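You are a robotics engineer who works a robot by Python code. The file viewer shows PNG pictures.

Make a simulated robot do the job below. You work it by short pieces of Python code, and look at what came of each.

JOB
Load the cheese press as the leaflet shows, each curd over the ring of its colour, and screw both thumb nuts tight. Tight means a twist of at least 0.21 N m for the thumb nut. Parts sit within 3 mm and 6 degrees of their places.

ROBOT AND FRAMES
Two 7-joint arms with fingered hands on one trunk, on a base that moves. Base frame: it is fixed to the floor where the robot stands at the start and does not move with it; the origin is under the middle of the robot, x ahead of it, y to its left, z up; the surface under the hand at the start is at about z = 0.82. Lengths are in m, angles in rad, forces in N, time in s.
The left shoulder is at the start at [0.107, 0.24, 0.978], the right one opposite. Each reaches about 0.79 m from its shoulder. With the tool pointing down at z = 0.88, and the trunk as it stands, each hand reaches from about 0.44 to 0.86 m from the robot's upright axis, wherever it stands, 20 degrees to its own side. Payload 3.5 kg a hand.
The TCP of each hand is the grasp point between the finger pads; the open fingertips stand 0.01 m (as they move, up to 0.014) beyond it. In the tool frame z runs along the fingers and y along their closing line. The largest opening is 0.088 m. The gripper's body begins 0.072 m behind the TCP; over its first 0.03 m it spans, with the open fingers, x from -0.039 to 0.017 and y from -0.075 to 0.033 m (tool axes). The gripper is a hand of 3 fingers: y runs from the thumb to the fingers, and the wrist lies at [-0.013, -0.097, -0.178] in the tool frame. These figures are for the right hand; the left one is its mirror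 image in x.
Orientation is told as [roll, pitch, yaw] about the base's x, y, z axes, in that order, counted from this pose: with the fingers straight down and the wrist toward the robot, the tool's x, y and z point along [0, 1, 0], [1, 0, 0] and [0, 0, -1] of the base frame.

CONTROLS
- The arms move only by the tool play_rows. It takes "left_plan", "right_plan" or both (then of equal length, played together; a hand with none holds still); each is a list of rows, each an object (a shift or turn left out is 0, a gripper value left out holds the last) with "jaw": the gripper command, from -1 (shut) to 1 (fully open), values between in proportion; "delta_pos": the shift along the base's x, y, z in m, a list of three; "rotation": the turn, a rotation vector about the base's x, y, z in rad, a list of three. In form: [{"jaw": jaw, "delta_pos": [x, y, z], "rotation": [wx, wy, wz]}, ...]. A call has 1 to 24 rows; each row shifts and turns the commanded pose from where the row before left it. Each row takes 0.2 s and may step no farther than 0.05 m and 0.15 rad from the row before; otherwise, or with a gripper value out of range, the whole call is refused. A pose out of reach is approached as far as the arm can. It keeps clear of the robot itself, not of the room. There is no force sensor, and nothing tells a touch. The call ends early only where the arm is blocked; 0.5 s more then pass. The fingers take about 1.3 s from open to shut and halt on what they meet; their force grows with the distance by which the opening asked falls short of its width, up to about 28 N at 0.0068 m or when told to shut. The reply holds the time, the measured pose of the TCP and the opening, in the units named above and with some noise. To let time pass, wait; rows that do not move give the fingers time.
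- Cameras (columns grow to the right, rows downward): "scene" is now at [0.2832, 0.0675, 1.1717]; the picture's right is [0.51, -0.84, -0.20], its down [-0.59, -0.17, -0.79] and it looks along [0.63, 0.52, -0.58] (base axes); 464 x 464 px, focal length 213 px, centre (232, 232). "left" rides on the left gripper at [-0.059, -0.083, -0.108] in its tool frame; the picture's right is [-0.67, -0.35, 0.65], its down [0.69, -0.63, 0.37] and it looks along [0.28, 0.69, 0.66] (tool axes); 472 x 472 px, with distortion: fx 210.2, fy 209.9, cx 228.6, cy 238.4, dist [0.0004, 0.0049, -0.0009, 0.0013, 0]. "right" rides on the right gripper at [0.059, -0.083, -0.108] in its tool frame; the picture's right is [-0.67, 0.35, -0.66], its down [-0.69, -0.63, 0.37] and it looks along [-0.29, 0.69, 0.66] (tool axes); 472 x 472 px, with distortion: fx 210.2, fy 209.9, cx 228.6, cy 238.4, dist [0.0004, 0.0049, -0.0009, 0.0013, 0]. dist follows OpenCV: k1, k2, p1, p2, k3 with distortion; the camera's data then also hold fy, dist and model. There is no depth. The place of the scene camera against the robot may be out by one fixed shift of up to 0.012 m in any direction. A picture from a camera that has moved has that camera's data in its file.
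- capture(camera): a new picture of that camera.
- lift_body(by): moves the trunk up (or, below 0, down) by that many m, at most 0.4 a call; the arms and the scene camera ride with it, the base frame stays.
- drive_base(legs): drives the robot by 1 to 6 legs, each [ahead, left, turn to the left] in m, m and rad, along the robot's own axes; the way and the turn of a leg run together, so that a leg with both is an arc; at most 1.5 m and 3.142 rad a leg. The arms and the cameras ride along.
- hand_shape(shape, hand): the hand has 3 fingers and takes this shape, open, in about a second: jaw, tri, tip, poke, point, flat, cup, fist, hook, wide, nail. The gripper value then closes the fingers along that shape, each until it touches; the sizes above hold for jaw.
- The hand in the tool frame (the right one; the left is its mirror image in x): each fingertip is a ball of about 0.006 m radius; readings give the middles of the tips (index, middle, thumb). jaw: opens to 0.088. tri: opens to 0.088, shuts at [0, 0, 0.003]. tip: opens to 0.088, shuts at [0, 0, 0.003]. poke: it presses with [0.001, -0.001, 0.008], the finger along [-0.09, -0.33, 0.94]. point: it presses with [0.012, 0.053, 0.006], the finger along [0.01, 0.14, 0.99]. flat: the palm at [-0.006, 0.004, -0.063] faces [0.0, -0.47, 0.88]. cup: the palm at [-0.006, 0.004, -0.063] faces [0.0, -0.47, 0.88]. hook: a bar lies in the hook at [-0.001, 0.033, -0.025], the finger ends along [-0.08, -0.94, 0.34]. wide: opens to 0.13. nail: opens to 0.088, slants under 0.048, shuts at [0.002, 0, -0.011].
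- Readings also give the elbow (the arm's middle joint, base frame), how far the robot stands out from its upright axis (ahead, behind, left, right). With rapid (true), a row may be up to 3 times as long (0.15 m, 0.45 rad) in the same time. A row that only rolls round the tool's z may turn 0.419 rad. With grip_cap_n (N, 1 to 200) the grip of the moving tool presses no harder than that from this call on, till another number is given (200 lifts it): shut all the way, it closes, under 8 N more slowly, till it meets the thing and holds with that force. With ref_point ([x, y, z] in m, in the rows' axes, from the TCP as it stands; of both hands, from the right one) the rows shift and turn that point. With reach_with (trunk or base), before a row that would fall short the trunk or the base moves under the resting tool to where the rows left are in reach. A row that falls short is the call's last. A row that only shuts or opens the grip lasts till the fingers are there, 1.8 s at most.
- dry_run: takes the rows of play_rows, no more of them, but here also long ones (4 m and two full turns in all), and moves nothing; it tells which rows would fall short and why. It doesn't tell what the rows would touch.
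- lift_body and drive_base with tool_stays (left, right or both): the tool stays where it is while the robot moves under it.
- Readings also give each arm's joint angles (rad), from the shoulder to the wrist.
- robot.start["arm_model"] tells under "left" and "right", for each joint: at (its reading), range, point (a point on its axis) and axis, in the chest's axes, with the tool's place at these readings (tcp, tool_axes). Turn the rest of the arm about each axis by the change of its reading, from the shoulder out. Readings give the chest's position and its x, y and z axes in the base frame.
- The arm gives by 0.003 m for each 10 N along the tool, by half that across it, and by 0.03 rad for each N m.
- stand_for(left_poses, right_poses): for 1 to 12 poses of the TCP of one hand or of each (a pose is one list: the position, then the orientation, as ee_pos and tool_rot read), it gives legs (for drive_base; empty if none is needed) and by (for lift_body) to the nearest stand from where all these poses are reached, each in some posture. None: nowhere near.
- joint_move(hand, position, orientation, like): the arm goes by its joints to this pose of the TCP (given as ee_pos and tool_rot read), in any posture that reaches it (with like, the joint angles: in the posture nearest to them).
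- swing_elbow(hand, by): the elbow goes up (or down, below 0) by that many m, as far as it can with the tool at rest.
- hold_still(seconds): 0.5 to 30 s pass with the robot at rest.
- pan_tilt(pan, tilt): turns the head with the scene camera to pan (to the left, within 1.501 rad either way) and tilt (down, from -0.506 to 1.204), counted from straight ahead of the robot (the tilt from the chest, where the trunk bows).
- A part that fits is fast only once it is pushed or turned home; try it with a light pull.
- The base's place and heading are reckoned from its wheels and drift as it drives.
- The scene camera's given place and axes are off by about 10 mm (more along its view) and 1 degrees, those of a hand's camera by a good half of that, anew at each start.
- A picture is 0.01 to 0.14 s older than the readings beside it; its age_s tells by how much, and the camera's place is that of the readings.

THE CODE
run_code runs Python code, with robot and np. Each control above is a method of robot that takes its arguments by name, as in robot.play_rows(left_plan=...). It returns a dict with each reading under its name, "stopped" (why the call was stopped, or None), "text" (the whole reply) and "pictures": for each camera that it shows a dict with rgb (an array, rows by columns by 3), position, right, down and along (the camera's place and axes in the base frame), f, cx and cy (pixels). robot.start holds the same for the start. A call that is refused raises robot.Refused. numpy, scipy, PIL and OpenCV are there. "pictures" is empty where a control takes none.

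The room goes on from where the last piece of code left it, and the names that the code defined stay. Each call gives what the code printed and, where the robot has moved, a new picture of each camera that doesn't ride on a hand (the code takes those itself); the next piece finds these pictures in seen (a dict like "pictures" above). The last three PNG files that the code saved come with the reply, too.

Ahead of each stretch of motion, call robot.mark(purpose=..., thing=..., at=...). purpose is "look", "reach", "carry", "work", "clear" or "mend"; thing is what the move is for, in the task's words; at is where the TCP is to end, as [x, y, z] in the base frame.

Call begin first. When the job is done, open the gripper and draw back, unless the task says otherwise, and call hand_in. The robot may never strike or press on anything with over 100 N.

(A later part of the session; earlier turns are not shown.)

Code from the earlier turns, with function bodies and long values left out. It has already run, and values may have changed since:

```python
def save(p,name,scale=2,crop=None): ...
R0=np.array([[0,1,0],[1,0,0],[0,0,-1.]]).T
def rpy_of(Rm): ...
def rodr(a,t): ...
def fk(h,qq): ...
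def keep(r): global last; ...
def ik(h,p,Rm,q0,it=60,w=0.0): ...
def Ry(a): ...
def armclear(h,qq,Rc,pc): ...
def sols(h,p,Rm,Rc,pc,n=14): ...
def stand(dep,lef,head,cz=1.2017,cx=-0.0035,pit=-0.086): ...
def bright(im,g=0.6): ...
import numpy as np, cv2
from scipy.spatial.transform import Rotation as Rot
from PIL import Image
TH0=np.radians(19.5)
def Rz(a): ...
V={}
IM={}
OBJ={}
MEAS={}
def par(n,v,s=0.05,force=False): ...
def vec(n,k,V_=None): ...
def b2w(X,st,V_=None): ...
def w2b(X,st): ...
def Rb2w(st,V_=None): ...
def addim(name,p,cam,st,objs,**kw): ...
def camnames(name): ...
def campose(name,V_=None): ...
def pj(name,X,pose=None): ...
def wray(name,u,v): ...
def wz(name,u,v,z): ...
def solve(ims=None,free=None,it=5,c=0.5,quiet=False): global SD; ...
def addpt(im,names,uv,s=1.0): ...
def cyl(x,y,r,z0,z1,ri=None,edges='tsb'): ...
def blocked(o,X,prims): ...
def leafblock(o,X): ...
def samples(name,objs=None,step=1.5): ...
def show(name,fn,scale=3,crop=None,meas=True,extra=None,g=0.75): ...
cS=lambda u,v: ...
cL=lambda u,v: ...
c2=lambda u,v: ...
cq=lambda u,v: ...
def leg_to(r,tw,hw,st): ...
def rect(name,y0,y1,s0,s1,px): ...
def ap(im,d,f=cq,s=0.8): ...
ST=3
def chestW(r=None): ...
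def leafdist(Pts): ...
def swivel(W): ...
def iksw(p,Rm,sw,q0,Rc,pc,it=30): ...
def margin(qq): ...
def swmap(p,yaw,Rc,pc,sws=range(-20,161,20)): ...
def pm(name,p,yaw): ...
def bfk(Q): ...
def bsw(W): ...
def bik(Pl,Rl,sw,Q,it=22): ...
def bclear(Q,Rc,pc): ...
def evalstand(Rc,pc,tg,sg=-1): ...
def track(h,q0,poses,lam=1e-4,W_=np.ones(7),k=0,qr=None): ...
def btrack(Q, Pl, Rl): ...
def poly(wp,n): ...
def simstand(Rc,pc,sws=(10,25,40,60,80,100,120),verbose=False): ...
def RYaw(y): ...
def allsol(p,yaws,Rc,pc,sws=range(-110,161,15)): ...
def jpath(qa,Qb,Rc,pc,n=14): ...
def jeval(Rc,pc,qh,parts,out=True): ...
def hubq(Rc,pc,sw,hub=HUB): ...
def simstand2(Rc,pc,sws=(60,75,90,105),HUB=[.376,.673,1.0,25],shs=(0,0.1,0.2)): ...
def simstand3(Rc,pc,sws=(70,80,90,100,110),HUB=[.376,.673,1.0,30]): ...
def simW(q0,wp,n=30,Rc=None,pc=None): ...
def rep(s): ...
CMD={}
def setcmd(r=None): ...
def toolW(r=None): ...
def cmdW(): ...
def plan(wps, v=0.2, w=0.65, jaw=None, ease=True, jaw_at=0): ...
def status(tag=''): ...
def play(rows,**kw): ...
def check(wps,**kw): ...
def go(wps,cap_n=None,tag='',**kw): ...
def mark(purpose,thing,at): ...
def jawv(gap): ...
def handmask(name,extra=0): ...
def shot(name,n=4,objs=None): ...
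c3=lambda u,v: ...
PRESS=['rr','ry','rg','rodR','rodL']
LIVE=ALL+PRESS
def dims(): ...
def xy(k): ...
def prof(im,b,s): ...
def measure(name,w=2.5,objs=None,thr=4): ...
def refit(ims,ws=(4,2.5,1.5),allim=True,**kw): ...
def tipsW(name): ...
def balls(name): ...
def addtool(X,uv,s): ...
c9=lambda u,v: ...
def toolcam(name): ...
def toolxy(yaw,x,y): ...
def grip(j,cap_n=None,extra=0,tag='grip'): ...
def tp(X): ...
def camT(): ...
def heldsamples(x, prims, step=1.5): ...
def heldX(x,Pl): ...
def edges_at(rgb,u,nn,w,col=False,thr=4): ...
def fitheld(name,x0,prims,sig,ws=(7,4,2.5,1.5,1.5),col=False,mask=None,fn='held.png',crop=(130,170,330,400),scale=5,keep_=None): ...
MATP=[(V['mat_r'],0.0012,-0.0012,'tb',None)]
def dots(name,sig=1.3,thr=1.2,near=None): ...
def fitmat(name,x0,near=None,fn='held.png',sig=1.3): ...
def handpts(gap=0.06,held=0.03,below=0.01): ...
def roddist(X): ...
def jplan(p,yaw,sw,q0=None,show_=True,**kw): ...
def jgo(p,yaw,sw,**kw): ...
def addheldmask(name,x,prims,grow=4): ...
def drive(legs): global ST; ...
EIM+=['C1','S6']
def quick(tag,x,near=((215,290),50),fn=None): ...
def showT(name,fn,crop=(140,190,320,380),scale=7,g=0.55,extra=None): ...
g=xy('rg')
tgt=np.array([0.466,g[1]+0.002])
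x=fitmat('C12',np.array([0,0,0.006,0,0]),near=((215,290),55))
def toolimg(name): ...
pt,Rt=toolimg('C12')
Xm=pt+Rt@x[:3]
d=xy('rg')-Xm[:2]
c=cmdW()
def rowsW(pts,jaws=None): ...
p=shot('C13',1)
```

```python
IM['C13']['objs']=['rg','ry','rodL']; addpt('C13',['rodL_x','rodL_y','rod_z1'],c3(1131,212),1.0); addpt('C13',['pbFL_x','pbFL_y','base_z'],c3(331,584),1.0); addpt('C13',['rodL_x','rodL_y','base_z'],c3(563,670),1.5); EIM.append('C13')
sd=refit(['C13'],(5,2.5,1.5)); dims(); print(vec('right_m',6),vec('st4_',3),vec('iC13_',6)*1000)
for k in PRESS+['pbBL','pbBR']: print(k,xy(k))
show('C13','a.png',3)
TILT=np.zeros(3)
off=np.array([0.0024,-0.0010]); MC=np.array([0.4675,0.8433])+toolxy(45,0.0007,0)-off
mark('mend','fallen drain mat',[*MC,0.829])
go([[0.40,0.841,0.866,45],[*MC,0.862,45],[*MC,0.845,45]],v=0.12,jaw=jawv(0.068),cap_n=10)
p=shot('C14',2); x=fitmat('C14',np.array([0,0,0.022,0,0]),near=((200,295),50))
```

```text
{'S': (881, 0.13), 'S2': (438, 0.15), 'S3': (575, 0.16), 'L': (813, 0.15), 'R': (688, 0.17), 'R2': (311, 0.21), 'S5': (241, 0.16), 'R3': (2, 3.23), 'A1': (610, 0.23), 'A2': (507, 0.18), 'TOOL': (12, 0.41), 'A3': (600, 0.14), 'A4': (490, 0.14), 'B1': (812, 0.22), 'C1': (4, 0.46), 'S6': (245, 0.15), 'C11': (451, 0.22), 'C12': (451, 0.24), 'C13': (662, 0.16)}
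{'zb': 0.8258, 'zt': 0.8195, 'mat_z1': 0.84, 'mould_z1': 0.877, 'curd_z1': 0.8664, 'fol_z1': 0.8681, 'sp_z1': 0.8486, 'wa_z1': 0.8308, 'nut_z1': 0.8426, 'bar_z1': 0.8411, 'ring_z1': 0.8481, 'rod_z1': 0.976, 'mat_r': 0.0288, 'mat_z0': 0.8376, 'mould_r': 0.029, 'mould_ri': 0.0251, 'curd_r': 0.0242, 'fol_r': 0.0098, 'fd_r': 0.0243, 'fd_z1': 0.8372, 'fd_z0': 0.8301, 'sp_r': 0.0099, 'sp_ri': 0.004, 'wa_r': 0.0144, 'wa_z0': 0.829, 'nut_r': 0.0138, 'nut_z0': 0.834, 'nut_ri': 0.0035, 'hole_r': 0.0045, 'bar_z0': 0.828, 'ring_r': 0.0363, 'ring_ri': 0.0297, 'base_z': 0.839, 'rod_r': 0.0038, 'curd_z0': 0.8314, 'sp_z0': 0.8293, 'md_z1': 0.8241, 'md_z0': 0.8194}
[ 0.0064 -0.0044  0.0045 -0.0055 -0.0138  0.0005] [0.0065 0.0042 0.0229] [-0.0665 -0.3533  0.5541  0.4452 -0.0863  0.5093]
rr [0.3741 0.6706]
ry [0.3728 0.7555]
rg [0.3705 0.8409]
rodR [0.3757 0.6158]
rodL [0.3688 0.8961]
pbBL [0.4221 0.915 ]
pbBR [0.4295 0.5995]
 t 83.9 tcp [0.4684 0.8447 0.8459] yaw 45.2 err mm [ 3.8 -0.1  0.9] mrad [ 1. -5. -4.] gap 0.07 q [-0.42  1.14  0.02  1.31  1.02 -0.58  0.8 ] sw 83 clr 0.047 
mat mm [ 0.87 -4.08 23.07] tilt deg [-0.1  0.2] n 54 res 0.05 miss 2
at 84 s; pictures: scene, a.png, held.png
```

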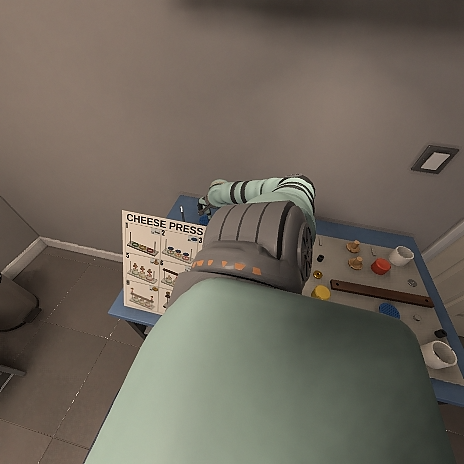

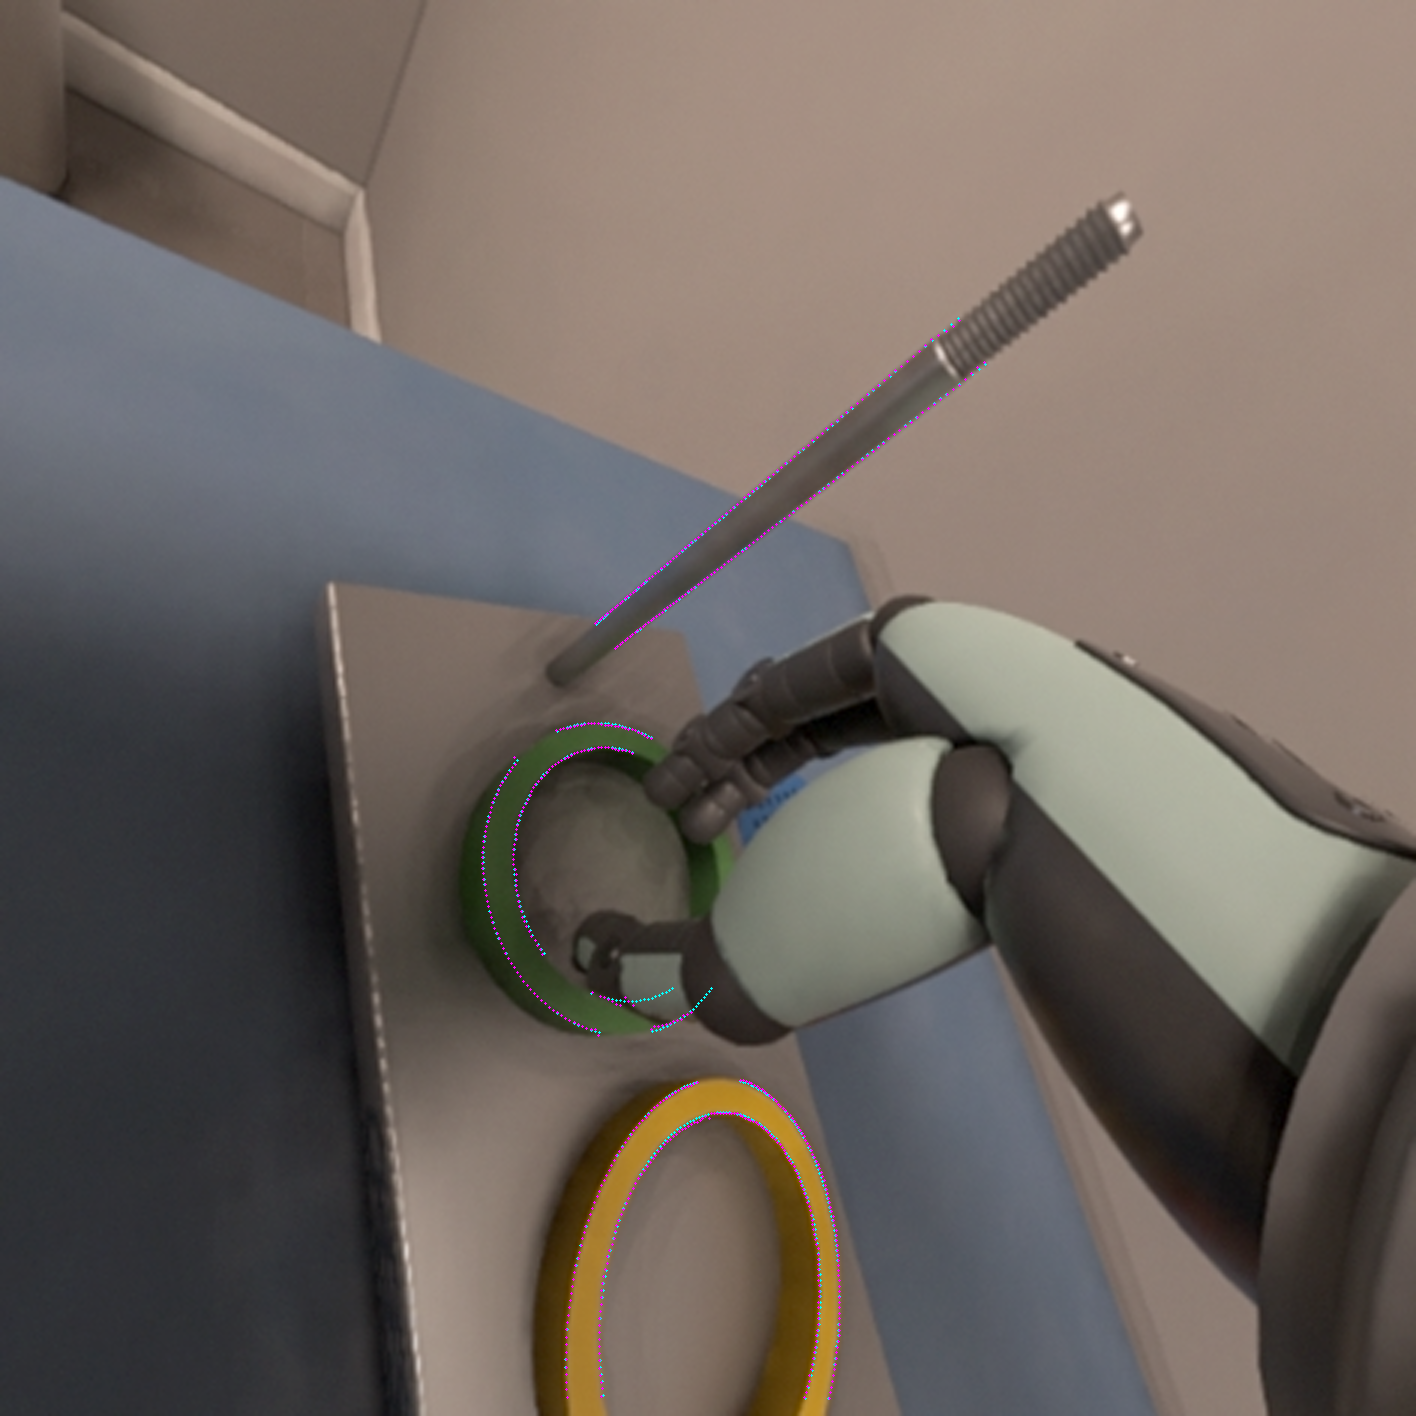

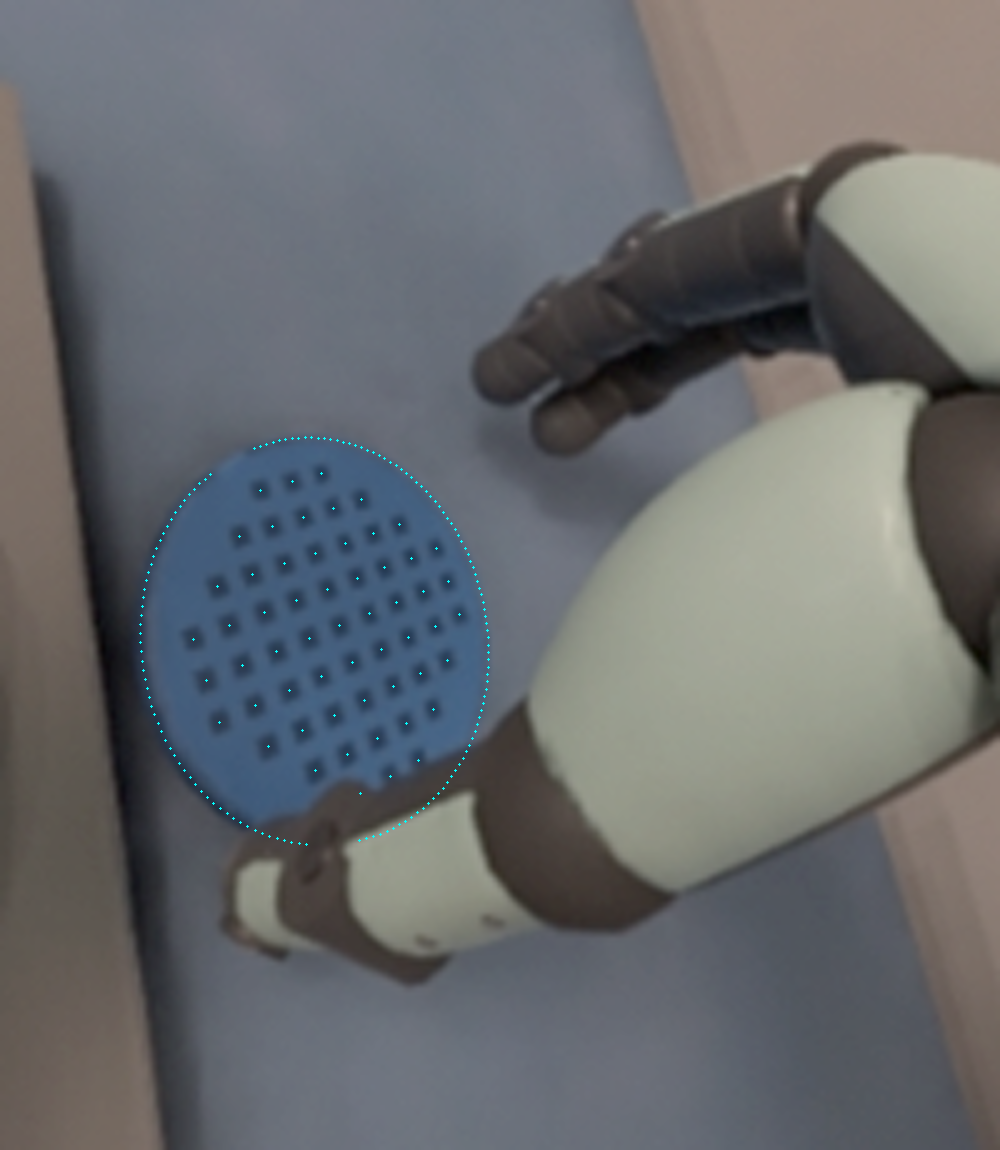

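```python
import inspect
status()
r=robot.capture(camera='right'); p=r['pictures']['right']
Image.fromarray(cv2.resize(p['rgb'],None,fx=2,fy=2,interpolation=cv2.INTER_CUBIC)).save('now.png')
print(r['text'][:1500])
print(LIVE)
```

```text
 t 83.9 tcp [0.4684 0.8447 0.8459] yaw 45.2 err mm [ 3.8 -0.1  0.9] mrad [ 1. -5. -4.] gap 0.07 q [-0.42  1.14  0.02  1.31  1.02 -0.58  0.8 ] sw 83 clr 0.047 
taken
['mat1', 'mat2', 'm1', 'm2', 'm3', 'cg', 'cy', 'cr', 'f1', 'f2', 'f3', 'sp1', 'sp2', 'w1', 'w2', 'n1', 'n2', 'rr', 'ry', 'rg', 'rodR', 'rodL']
at 84 s; pictures: now.png
```

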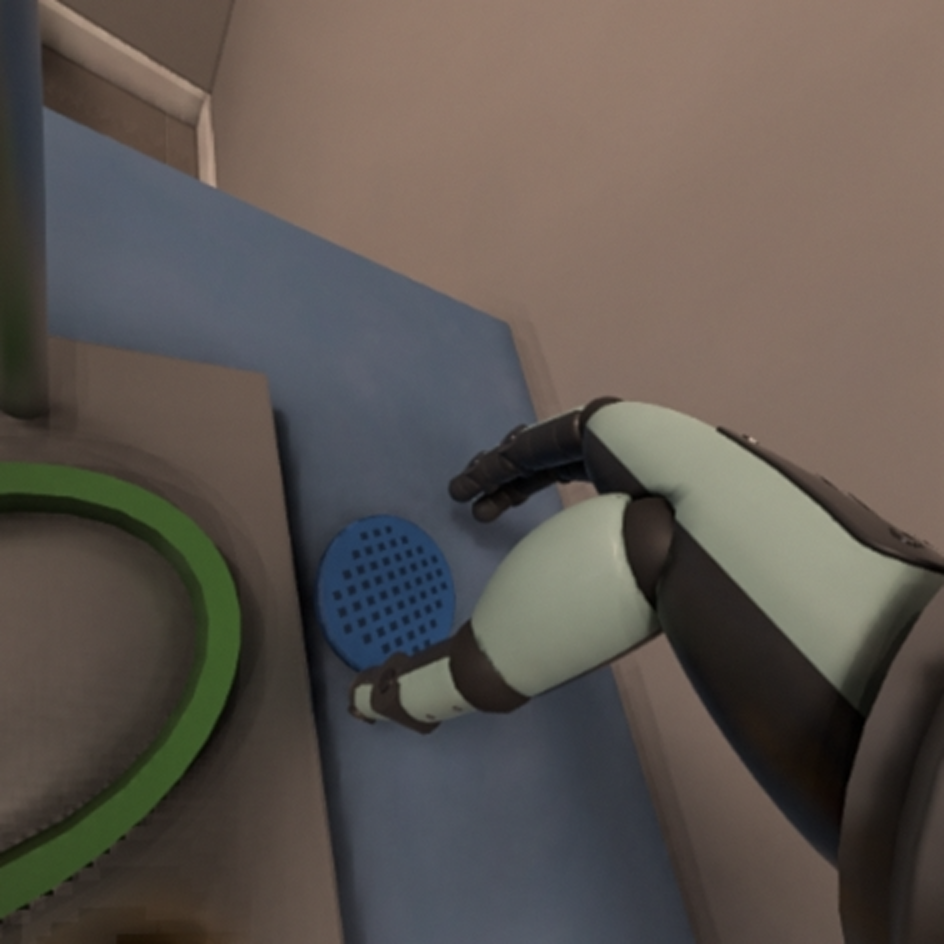

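```python
print(toolxy(45,0.0015,-0.004), cmdW(), MATP)
print({k:v for k,v in last.items() if k not in('text','pictures') and not k.startswith('left')})
print(last['text'])
import dis
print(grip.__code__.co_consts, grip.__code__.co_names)
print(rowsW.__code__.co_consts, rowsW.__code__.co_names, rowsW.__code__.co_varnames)
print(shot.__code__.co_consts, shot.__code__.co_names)
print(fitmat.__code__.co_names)
print([k for k in V if k.startswith('b') or k.startswith('tab')])
print(list(OBJ)); print(list(IM))
```

```text
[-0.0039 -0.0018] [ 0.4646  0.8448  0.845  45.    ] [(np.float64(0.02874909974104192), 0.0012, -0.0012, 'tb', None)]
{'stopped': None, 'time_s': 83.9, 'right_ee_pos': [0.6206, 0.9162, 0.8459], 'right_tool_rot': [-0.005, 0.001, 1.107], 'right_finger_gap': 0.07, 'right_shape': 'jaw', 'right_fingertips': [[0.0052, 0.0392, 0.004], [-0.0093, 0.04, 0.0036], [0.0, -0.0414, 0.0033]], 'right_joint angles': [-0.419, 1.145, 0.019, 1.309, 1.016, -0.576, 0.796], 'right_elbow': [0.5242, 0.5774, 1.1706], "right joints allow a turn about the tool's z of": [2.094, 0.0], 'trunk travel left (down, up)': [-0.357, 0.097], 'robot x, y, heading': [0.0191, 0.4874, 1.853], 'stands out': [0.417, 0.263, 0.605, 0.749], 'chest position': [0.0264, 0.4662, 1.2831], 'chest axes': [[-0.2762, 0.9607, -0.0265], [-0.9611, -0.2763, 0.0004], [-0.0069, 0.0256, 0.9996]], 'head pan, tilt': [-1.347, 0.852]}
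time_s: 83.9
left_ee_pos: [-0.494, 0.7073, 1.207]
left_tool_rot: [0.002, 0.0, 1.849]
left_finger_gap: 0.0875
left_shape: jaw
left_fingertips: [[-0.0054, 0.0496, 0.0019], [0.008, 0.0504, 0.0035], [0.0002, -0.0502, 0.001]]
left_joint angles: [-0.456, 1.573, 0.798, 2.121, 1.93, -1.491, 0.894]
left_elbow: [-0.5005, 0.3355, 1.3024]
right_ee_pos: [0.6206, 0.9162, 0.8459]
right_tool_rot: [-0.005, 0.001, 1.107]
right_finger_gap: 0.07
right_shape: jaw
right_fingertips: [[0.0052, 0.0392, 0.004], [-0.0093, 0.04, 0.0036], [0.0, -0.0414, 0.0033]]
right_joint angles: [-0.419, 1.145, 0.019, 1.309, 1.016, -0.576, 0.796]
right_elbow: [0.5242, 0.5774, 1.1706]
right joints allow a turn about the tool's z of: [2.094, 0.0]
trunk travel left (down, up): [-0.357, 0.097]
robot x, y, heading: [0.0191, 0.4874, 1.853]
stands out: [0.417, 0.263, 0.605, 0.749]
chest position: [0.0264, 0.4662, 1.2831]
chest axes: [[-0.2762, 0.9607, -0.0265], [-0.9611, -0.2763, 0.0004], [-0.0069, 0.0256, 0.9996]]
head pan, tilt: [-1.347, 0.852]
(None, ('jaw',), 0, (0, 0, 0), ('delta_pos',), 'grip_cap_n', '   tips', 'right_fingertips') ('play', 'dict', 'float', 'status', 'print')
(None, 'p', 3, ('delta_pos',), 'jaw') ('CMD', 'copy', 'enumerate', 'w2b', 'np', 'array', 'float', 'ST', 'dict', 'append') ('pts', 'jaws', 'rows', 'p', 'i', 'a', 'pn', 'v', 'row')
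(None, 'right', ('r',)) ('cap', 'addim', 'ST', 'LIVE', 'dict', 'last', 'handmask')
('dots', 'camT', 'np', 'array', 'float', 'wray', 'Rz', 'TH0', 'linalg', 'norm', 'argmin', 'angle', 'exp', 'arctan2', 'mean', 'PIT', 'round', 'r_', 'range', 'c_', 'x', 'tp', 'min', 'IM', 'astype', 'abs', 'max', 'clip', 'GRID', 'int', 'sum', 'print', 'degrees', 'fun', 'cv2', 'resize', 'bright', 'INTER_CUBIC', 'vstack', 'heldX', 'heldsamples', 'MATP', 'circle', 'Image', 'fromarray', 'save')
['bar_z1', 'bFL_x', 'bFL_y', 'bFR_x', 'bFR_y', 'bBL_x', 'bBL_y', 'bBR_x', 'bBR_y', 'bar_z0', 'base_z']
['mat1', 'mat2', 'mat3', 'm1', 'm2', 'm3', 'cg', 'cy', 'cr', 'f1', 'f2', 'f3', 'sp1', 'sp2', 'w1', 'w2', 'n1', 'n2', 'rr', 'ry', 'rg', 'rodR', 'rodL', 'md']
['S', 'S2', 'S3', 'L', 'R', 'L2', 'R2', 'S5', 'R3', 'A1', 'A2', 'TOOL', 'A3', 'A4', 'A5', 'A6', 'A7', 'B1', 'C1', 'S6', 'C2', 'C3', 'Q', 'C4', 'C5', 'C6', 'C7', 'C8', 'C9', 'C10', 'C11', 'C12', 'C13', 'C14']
at 84 s; pictures: none, as the robot has not moved
```

```python
lib6='''
def RW(yaw,pitch=0,roll=0): return Rz(np.radians(yaw))@R0@Rot.from_rotvec([np.radians(pitch),0,0]).as_matrix()@Rot.from_rotvec([0,np.radians(roll),0]).as_matrix()
def cmdP(): return b2w(CMD['p'],ST), Rb2w(ST)@CMD['R']
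def rowsP(poses,jaws=None):
    rows=[]; p=CMD['p'].copy(); Rm=CMD['R'].copy()
    for i,(a,Rn) in enumerate(poses):
        pn=w2b(np.array(a,float),ST); Rn=Rb2w(ST).T@Rn
        row=dict(delta_pos=[float(x) for x in pn-p],rotation=[float(x) for x in Rot.from_matrix(Rn@Rm.T).as_rotvec()])
        if jaws is not None and jaws[i] is not None: row['jaw']=float(jaws[i])
        rows.append(row); p,Rm=pn,Rn
    return rows
def interpP(wps,v=0.2,w=0.65,ease=True,start=None):
    # wps: (p,R[,speed])
    pts=[start or cmdP()]+[(np.array(a[0],float),a[1]) for a in wps]; vs=[a[2] if len(a)>2 else v for a in wps]
    rv=[Rot.from_matrix(b[1]@a[1].T).as_rotvec() for a,b in zip(pts,pts[1:])]
    Ts=np.r_[0,np.cumsum([max(np.linalg.norm(b[0]-a[0])/s,np.linalg.norm(r)/w,1e-4) for a,b,s,r in zip(pts,pts[1:],vs,rv)])]
    n=max(1,int(np.ceil(Ts[-1]/0.2-1e-6))); wt=np.r_[0.5,np.ones(n-1),0.5] if ease and n>=3 else np.ones(n); out=[]
    for t in np.cumsum(wt)/wt.sum()*Ts[-1]:
        k=min(len(rv)-1,max(0,np.searchsorted(Ts,t)-1)); f=(t-Ts[k])/(Ts[k+1]-Ts[k])
        out.append((pts[k][0]+f*(pts[k+1][0]-pts[k][0]),Rot.from_rotvec(f*rv[k]).as_matrix()@pts[k][1]))
    return out
def jac7(q):
    Q=np.tile(q,(8,1)); Q[1:]+=1e-5*np.eye(7); t,Rr,pts,_=bfk(Q)
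    return t[0],Rr[0],np.r_[((t[1:]-t[0])/1e-5).T,(Rot.from_matrix(Rr[1:]@Rr[0].T).as_rotvec()/1e-5).T]
def simP(poses,q0=None,quiet=False):
    Rc,pc=chestW(); q=np.array(last['right_joint angles'] if q0 is None else q0,float); Qs=[]
    for p,Rm in poses:
        for k in range(6):
            t,Rr,J=jac7(q); e=np.r_[(p-pc)@Rc-t,Rot.from_matrix(Rc.T@Rm@Rr.T).as_rotvec()]
            q=q+(0.5 if k<3 else 1)*J.T@np.linalg.solve(J@J.T+1e-5*np.eye(6),e)
        Qs.append(q.copy())
    Qs=np.array(Qs); c,W=bclear(Qs,Rc,pc); sw=np.degrees(bsw(W)); mg=np.array([margin(a) for a in Qs])
    if not quiet: print('sim: min clr %.3f min margin %.2f (row %d) sw %.0f..%.0f end q'%(c.min(),mg.min(),mg.argmin(),sw.min(),sw.max()),Qs[-1].round(2))
    return Qs
def dry(rows):
    t=robot.dry_run(right_plan=rows[:24])['text']; print(len(rows),'rows:',t.split(chr(10))[0][:400])
def tipsW(r=None):
    r=r or last; p,Rm=toolW(r); return p+np.array(r['right_fingertips'])@Rm.T
'''
open('lib6.py','w').write(lib6); exec(lib6)
print(robot.start['arm_model']['right'])
FT=np.array([-0.002,0.0495,0.0028])
def tcp_for(f,Rm,ft=FT): return np.array(f)-Rm@ft
Rp=RW(0.8,19)
ws=[([0.464,0.756,0.8275],RW(45)),([0.464,0.756,0.85],RW(45)),(tcp_for([0.505,0.756,0.84],Rp),Rp),(tcp_for([0.505,0.756,0.825],Rp),Rp),(tcp_for([0.487,0.756,0.825],Rp),Rp),(tcp_for([0.478,0.756,0.86],Rp),Rp)]
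ps=interpP(ws); Qs=simP(ps); dry(rowsP(ps)); print(Qs.round(2))
```

```text
{'at': [2.86478, 0.699, -1.52123, 1.52036, -1.90031, 1.93295, -2.35951], 'range': [[-1.15192, 2.96706], [-0.40143, 2.56563], [-2.56563, 2.56563], [0.03491, 2.51327], [-2.86234, 2.86234], [-2.86234, 2.86234], [-3.00197, 3.00197]], 'point': [[0.0363, -0.1747, -0.0001], [0.0416, -0.2307, 0.0372], [0.064, -0.2406, 0.1241], [0.1181, -0.2353, 0.3298], [0.1315, -0.1497, 0.371], [0.1451, 0.0421, 0.3997], [0.1919, 0.0423, 0.3709]], 'axis': [[-0.0004, -0.9558, 0.2939], [0.9629, -0.0797, -0.2577], [0.2484, -0.1106, 0.9623], [-0.967, 0.0304, 0.2531], [0.0697, 0.9866, 0.1478], [0.1049, 0.6165, -0.7804], [0.8514, 0.0026, -0.5244]], 'slides': [False, False, False, False, False, False, False], 'tcp': [0.3001, 0.0554, 0.2694], 'tool_axes': [[-0.0015, 1.0, 0.0026], [0.9313, 0.0005, 0.3644], [0.3644, 0.0029, -0.9313]]}
sim: min clr 0.047 min margin 0.43 (row 3) sw 72..82 end q [-0.67  1.23  0.21  1.54  1.34 -1.19  1.68]
12 rows: every row is in reach
[[-0.48  1.13  0.04  1.34  0.99 -0.55  0.81]
 [-0.59  1.12  0.07  1.36  0.98 -0.46  0.77]
 [-0.7   1.13  0.1   1.4   0.99 -0.39  0.75]
 [-0.73  1.13  0.16  1.45  1.01 -0.51  0.87]
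 [-0.7   1.13  0.18  1.45  1.03 -0.65  1.  ]
 [-0.68  1.13  0.19  1.45  1.08 -0.77  1.13]
 [-0.65  1.15  0.19  1.44  1.14 -0.88  1.25]
 [-0.62  1.16  0.18  1.42  1.2  -0.98  1.36]
 [-0.58  1.18  0.16  1.39  1.28 -1.08  1.47]
 [-0.52  1.17  0.13  1.33  1.33 -1.14  1.53]
 [-0.6   1.19  0.16  1.47  1.31 -1.17  1.64]
 [-0.67  1.23  0.21  1.54  1.34 -1.19  1.68]]
at 84 s; pictures: scene
```

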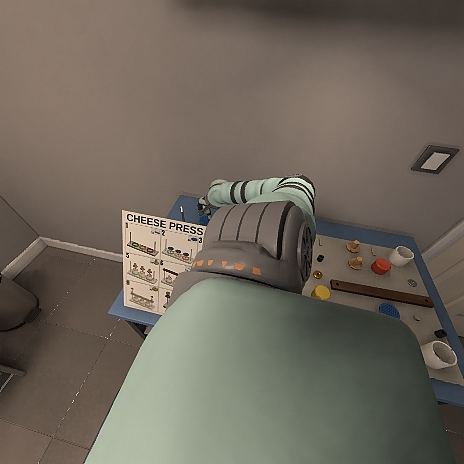

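```python
c=cmdW(); a=c[:2]+toolxy(45,0.0015,-0.004)
mark('mend','fallen blue mat',[0.471,0.756,0.828])
play(rowsW([[a[0],a[1],0.838],[a[0],a[1],0.8275],[a[0],a[1],0.8275]]),grip_cap_n=3); status('down')
b=a+[0.007,-0.086]
rows=[dict(jaw=jawv(0.050))]+rowsW([[*(a+f*(b-a)),0.8275] for f in [0.12,0.38,0.66,0.9,1.0]])+[dict(jaw=jawv(0.070))]
play(rows,grip_cap_n=3); status('slid')
shot('D1'); save(IM['D1']['p'],'D1.png',2)
```

```text
down t 84.8 tcp [0.4639 0.8426 0.8306] yaw 45.2 err mm [ 3.2 -0.4  3.1] mrad [-1. -5. -4.] gap 0.07 q [-0.4   1.11  0.    1.28  0.97 -0.56  0.79] sw 84 clr 0.036 
slid t 88.6 tcp [0.4715 0.7559 0.831 ] yaw 45.2 err mm [ 3.8 -1.2  3.5] mrad [-1. -5. -4.] gap 0.0714 q [-0.66  1.14  0.04  1.33  1.04 -0.34  0.68] sw 70 clr 0.067
at 89 s; pictures: scene, D1.png
```

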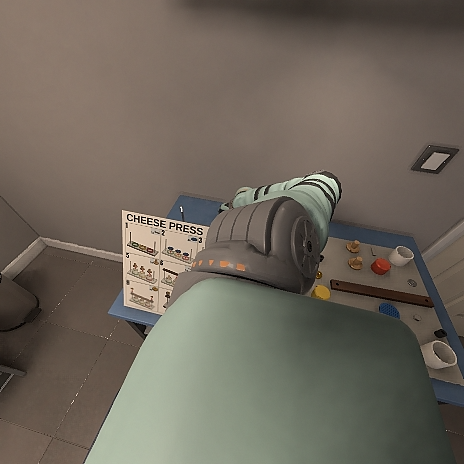

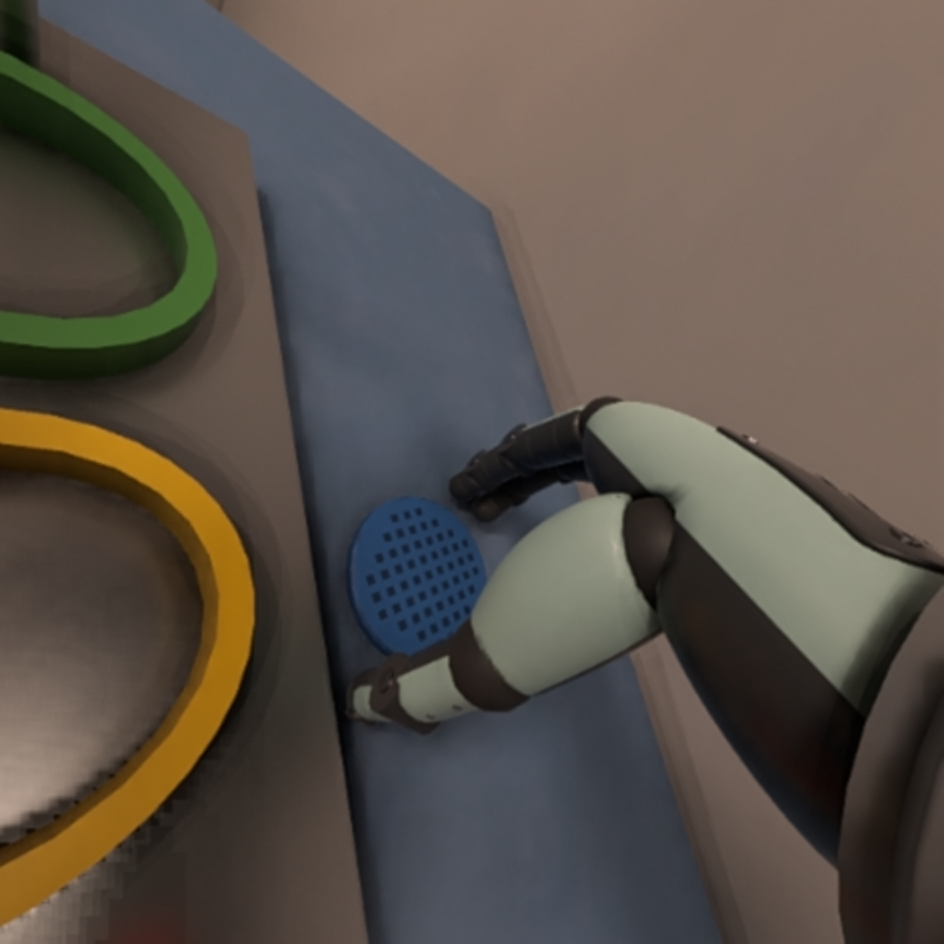

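```python
print(IM['D1']['objs'])
IM['D1']['objs']=['rr','ry','rg','rodL','rodR']
refit(['D1'],ws=(6,4,2.5,1.5))
x=fitmat('D1',[0,0,0.007,0,0],near=((208,287),40)); print(x)
print(toolimg('D1'))
show('D1','D1s.png',3,(0,100,300,400))
print(toolW())
```

```text
['mat1', 'mat2', 'm1', 'm2', 'm3', 'cg', 'cy', 'cr', 'f1', 'f2', 'f3', 'sp1', 'sp2', 'w1', 'w2', 'n1', 'n2', 'rr', 'ry', 'rg', 'rodR', 'rodL']
{'S': (881, 0.13), 'S2': (438, 0.14), 'S3': (575, 0.16), 'L': (813, 0.14), 'R': (688, 0.16), 'R2': (311, 0.21), 'S5': (241, 0.16), 'R3': (2, 3.28), 'A1': (610, 0.23), 'A2': (507, 0.18), 'TOOL': (12, 0.44), 'A3': (600, 0.14), 'A4': (490, 0.15), 'B1': (812, 0.23), 'C1': (4, 0.39), 'S6': (245, 0.15), 'C11': (451, 0.2), 'C12': (451, 0.22), 'C13': (662, 0.16), 'D1': (750, 0.18)}
mat mm [-0.34 -0.24  7.09] tilt deg [-0.1  0.3] n 54 res 0.05 miss 1
[-0.0003 -0.0002  0.0071 -0.0012  0.0055]
(array([0.4734, 0.7563, 0.8301]), array([[-0.7083,  0.7059,  0.0042],
       [ 0.7059,  0.7083, -0.0025],
       [-0.0047,  0.0012, -1.    ]]))
(array([0.4719, 0.7557, 0.831 ]), array([[-0.71  ,  0.7042,  0.0043],
       [ 0.7042,  0.71  , -0.0028],
       [-0.005 ,  0.001 , -1.    ]]))
at 89 s; pictures: held.png, D1s.png
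```

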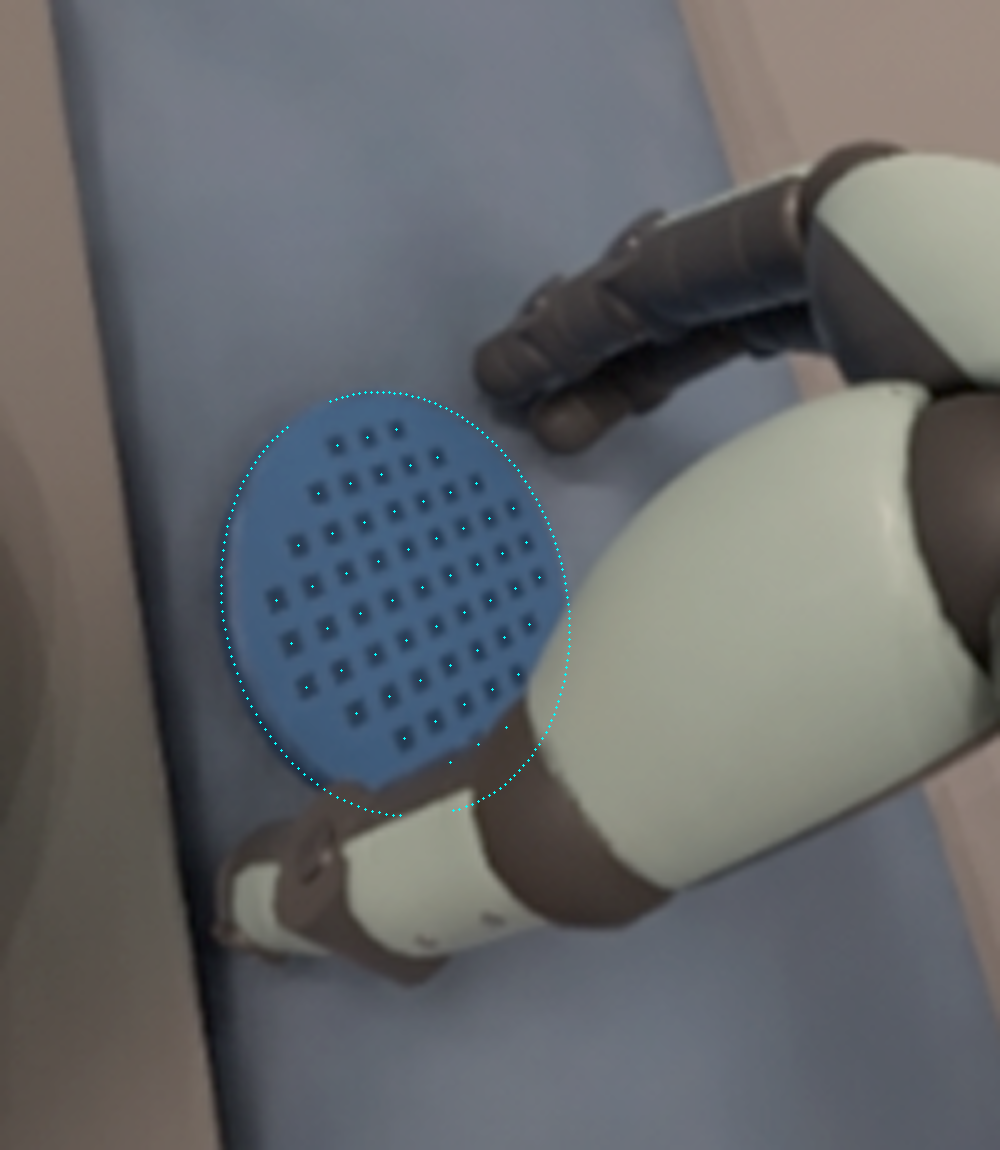

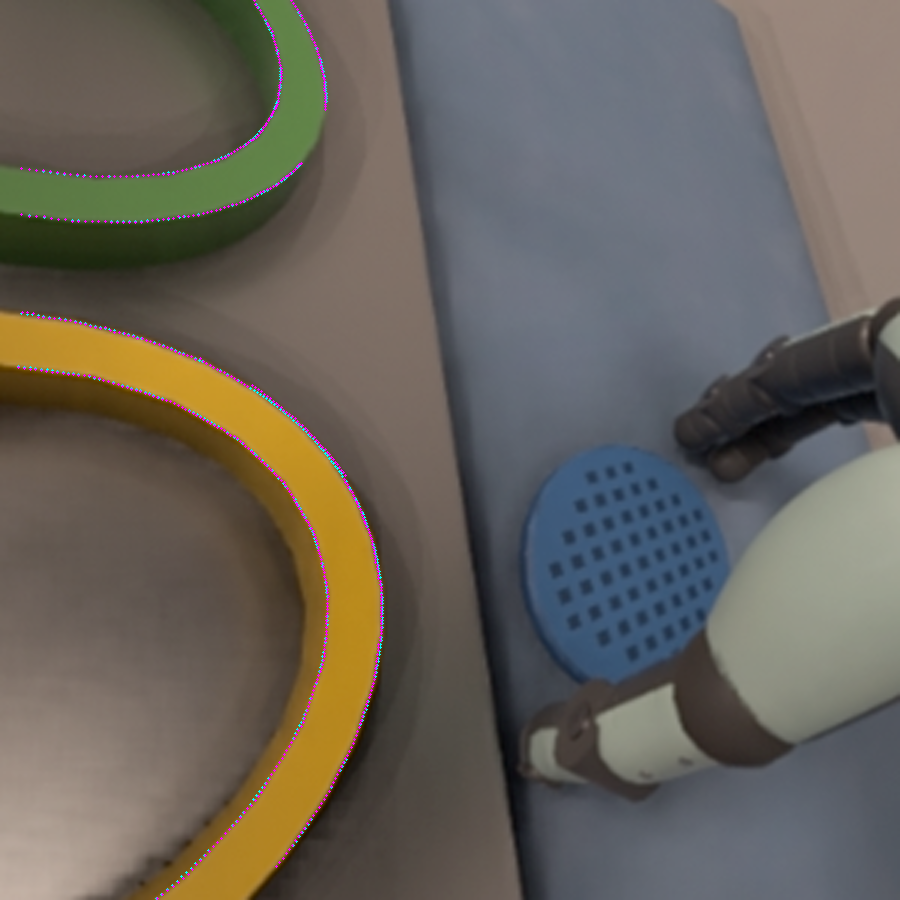

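```python
Rp=RW(1.3,19); OFF=np.array([0.0045,-0.001,0.001])
c=cmdP()
ws=[(c[0]+[0,0,0.016],RW(43,2)),(np.array([0.464,0.757,0.862]),RW(25,12)),(tcp_for([0.514,0.7572,0.836],Rp)-OFF,Rp)]
ps=interpP(ws,v=0.15); simP(ps)
jw=[None]+[1.0]*(len(ps)-1)
for p_,R_ in ps: print((p_+OFF+R_@[0,-0.05,0.001]).round(3),(p_+OFF+R_@FT).round(3))
mark('mend','fallen blue mat',ws[-1][0])
play(rowsP(ps,jw),grip_cap_n=10); status(); print(last['right_fingertips'],tipsW())
shot('D2',objs=['rr','ry','rg','rodL','rodR']); refit(['D2'],ws=(6,4,2.5,1.5))
show('D2','D2s.png',2)
print(toolimg('D2')[0],toolW()[0],cmdP()[0])
```

```text
sim: min clr 0.074 min margin 0.46 (row 0) sw 71..77 end q [-0.52  1.23  0.07  1.32  1.37 -1.09  1.52]
[0.436 0.722 0.843] [0.51  0.788 0.838]
[0.432 0.726 0.854] [0.512 0.784 0.843]
[0.427 0.73  0.863] [0.512 0.779 0.847]
[0.424 0.735 0.872] [0.513 0.774 0.85 ]
[0.422 0.741 0.872] [0.514 0.77  0.846]
[0.421 0.748 0.871] [0.515 0.765 0.842]
[0.42  0.754 0.87 ] [0.514 0.76  0.838]
[0.42  0.757 0.87 ] [0.514 0.757 0.836]
 t 90.7 tcp [0.4659 0.7591 0.8558] yaw 1.5 err mm [ 2.3 -0.1  2. ] mrad [-2. -3. -4.] gap 0.0824 q [-0.53  1.25  0.05  1.31  1.39 -1.06  1.5 ] sw 75 clr 0.078 
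[[0.0053, 0.0481, 0.0037], [-0.0086, 0.0484, 0.0045], [0.0, -0.0495, 0.0013]] [[0.51   0.7655 0.8367]
 [0.5104 0.7516 0.8359]
 [0.4186 0.7578 0.8706]]
{'S': (881, 0.13), 'S2': (438, 0.15), 'S3': (575, 0.16), 'L': (813, 0.14), 'R': (688, 0.16), 'R2': (311, 0.2), 'S5': (241, 0.16), 'R3': (2, 3.34), 'A1': (610, 0.21), 'A2': (507, 0.18), 'TOOL': (12, 0.49), 'A3': (600, 0.14), 'A4': (490, 0.15), 'B1': (812, 0.21), 'C1': (4, 0.34), 'S6': (245, 0.15), 'C11': (451, 0.17), 'C12': (451, 0.21), 'C13': (662, 0.16), 'D1': (750, 0.16), 'D2': (598, 0.25)}
[0.4667 0.7586 0.8553] [0.4658 0.7591 0.8558] [0.4635 0.7592 0.8538]
at 91 s; pictures: scene, D2s.png
```

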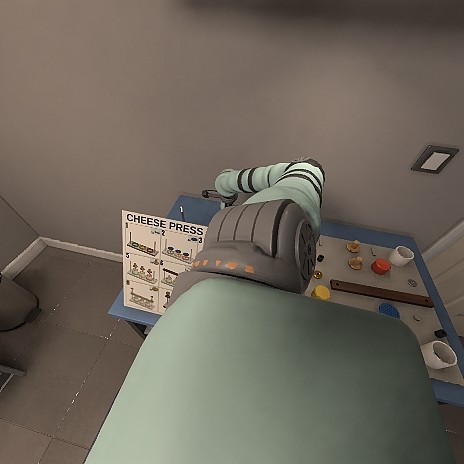

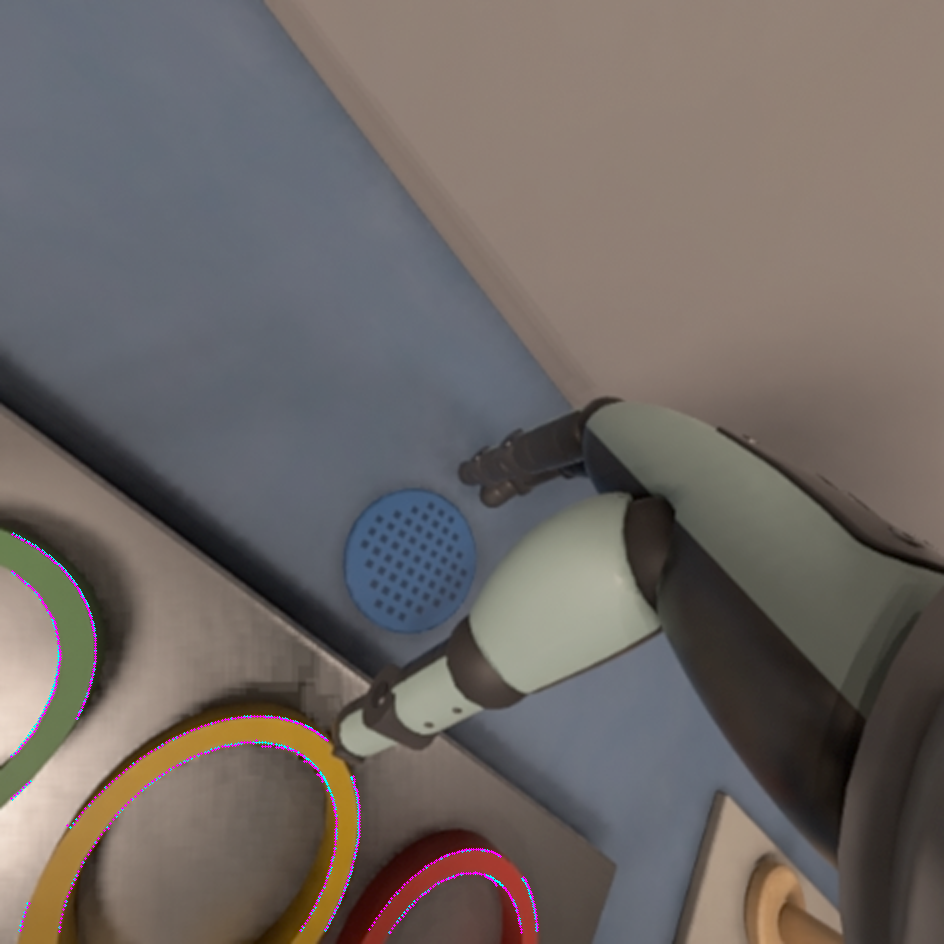

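```python
shot('D3',objs=['rr','ry','rg','rodL','rodR']); refit(['D3'],ws=(4,2.5,1.5))
x=fitmat('D3',[0,0.017,0.028,-0.33,0],near=((205,280),38))
pt,Rt=toolimg('D3'); print('mat W',pt+Rt@x[:3], 'tool',pt)
status(); print(last['right_fingertips'])
# back edge of the base top
def line_fit(name,P0,P1,z,w=4,n=60):
    t=np.linspace(0,1,n)[:,None]; X=np.c_[(1-t)*np.array(P0)+t*np.array(P1),np.full(n,z)]
    u=pj(name,X); du=np.gradient(u,axis=0); nn=np.c_[du[:,1],-du[:,0]]; nn/=np.linalg.norm(nn,axis=1)[:,None]
    m,ok=edges_at(IM[name]['p']['rgb'],u,nn,w); ui=np.clip(u.round().astype(int),0,471); ok&=~IM[name]['mask'][ui[:,1],ui[:,0]]&(u.min(1)>5)&(u.max(1)<466)
    return np.array([wz(name,a,b,z) for a,b in m[ok]])
for nm in ['D1','D3']:
    E=line_fit(nm,[0.4235,0.85],[0.428,0.65],V['base_z']); c_=np.polyfit(E[:,1]-0.756,E[:,0],1); print(nm,len(E),c_,np.std(np.polyval(c_,E[:,1]-0.756)-E[:,0]))
save(IM['D3']['p'],'D3.png',7,(160,200,300,340))
print(V['base_z'])
```

```text
{'S': (881, 0.13), 'S2': (438, 0.15), 'S3': (575, 0.16), 'L': (813, 0.15), 'R': (688, 0.16), 'R2': (311, 0.2), 'S5': (241, 0.16), 'R3': (2, 3.36), 'A1': (610, 0.23), 'A2': (507, 0.18), 'TOOL': (12, 0.51), 'A3': (600, 0.13), 'A4': (490, 0.15), 'B1': (812, 0.21), 'C1': (4, 0.33), 'S6': (245, 0.15), 'C11': (451, 0.16), 'C12': (451, 0.2), 'C13': (662, 0.17), 'D1': (750, 0.17), 'D2': (598, 0.24), 'D3': (599, 0.22)}
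mat mm [-2.51 15.89 28.01] tilt deg [-18.8   0.1] n 57 res 0.05 miss 0
mat W [0.4725 0.7563 0.8238] tool [0.4665 0.7588 0.8554]
 t 90.7 tcp [0.4657 0.7592 0.8558] yaw 1.5 err mm [ 2.3 -0.1  2. ] mrad [-2. -3. -4.] gap 0.0824 q [-0.53  1.25  0.05  1.31  1.39 -1.06  1.5 ] sw 75 clr 0.078 
[[0.0053, 0.0481, 0.0037], [-0.0086, 0.0484, 0.0045], [0.0, -0.0495, 0.0013]]
D1 49 [-0.0244  0.4258] 6.77432540256985e-05
D3 50 [-0.0293  0.4264] 0.00047242998207805274
0.8395551739755457
at 91 s; pictures: held.png, D3.png
```

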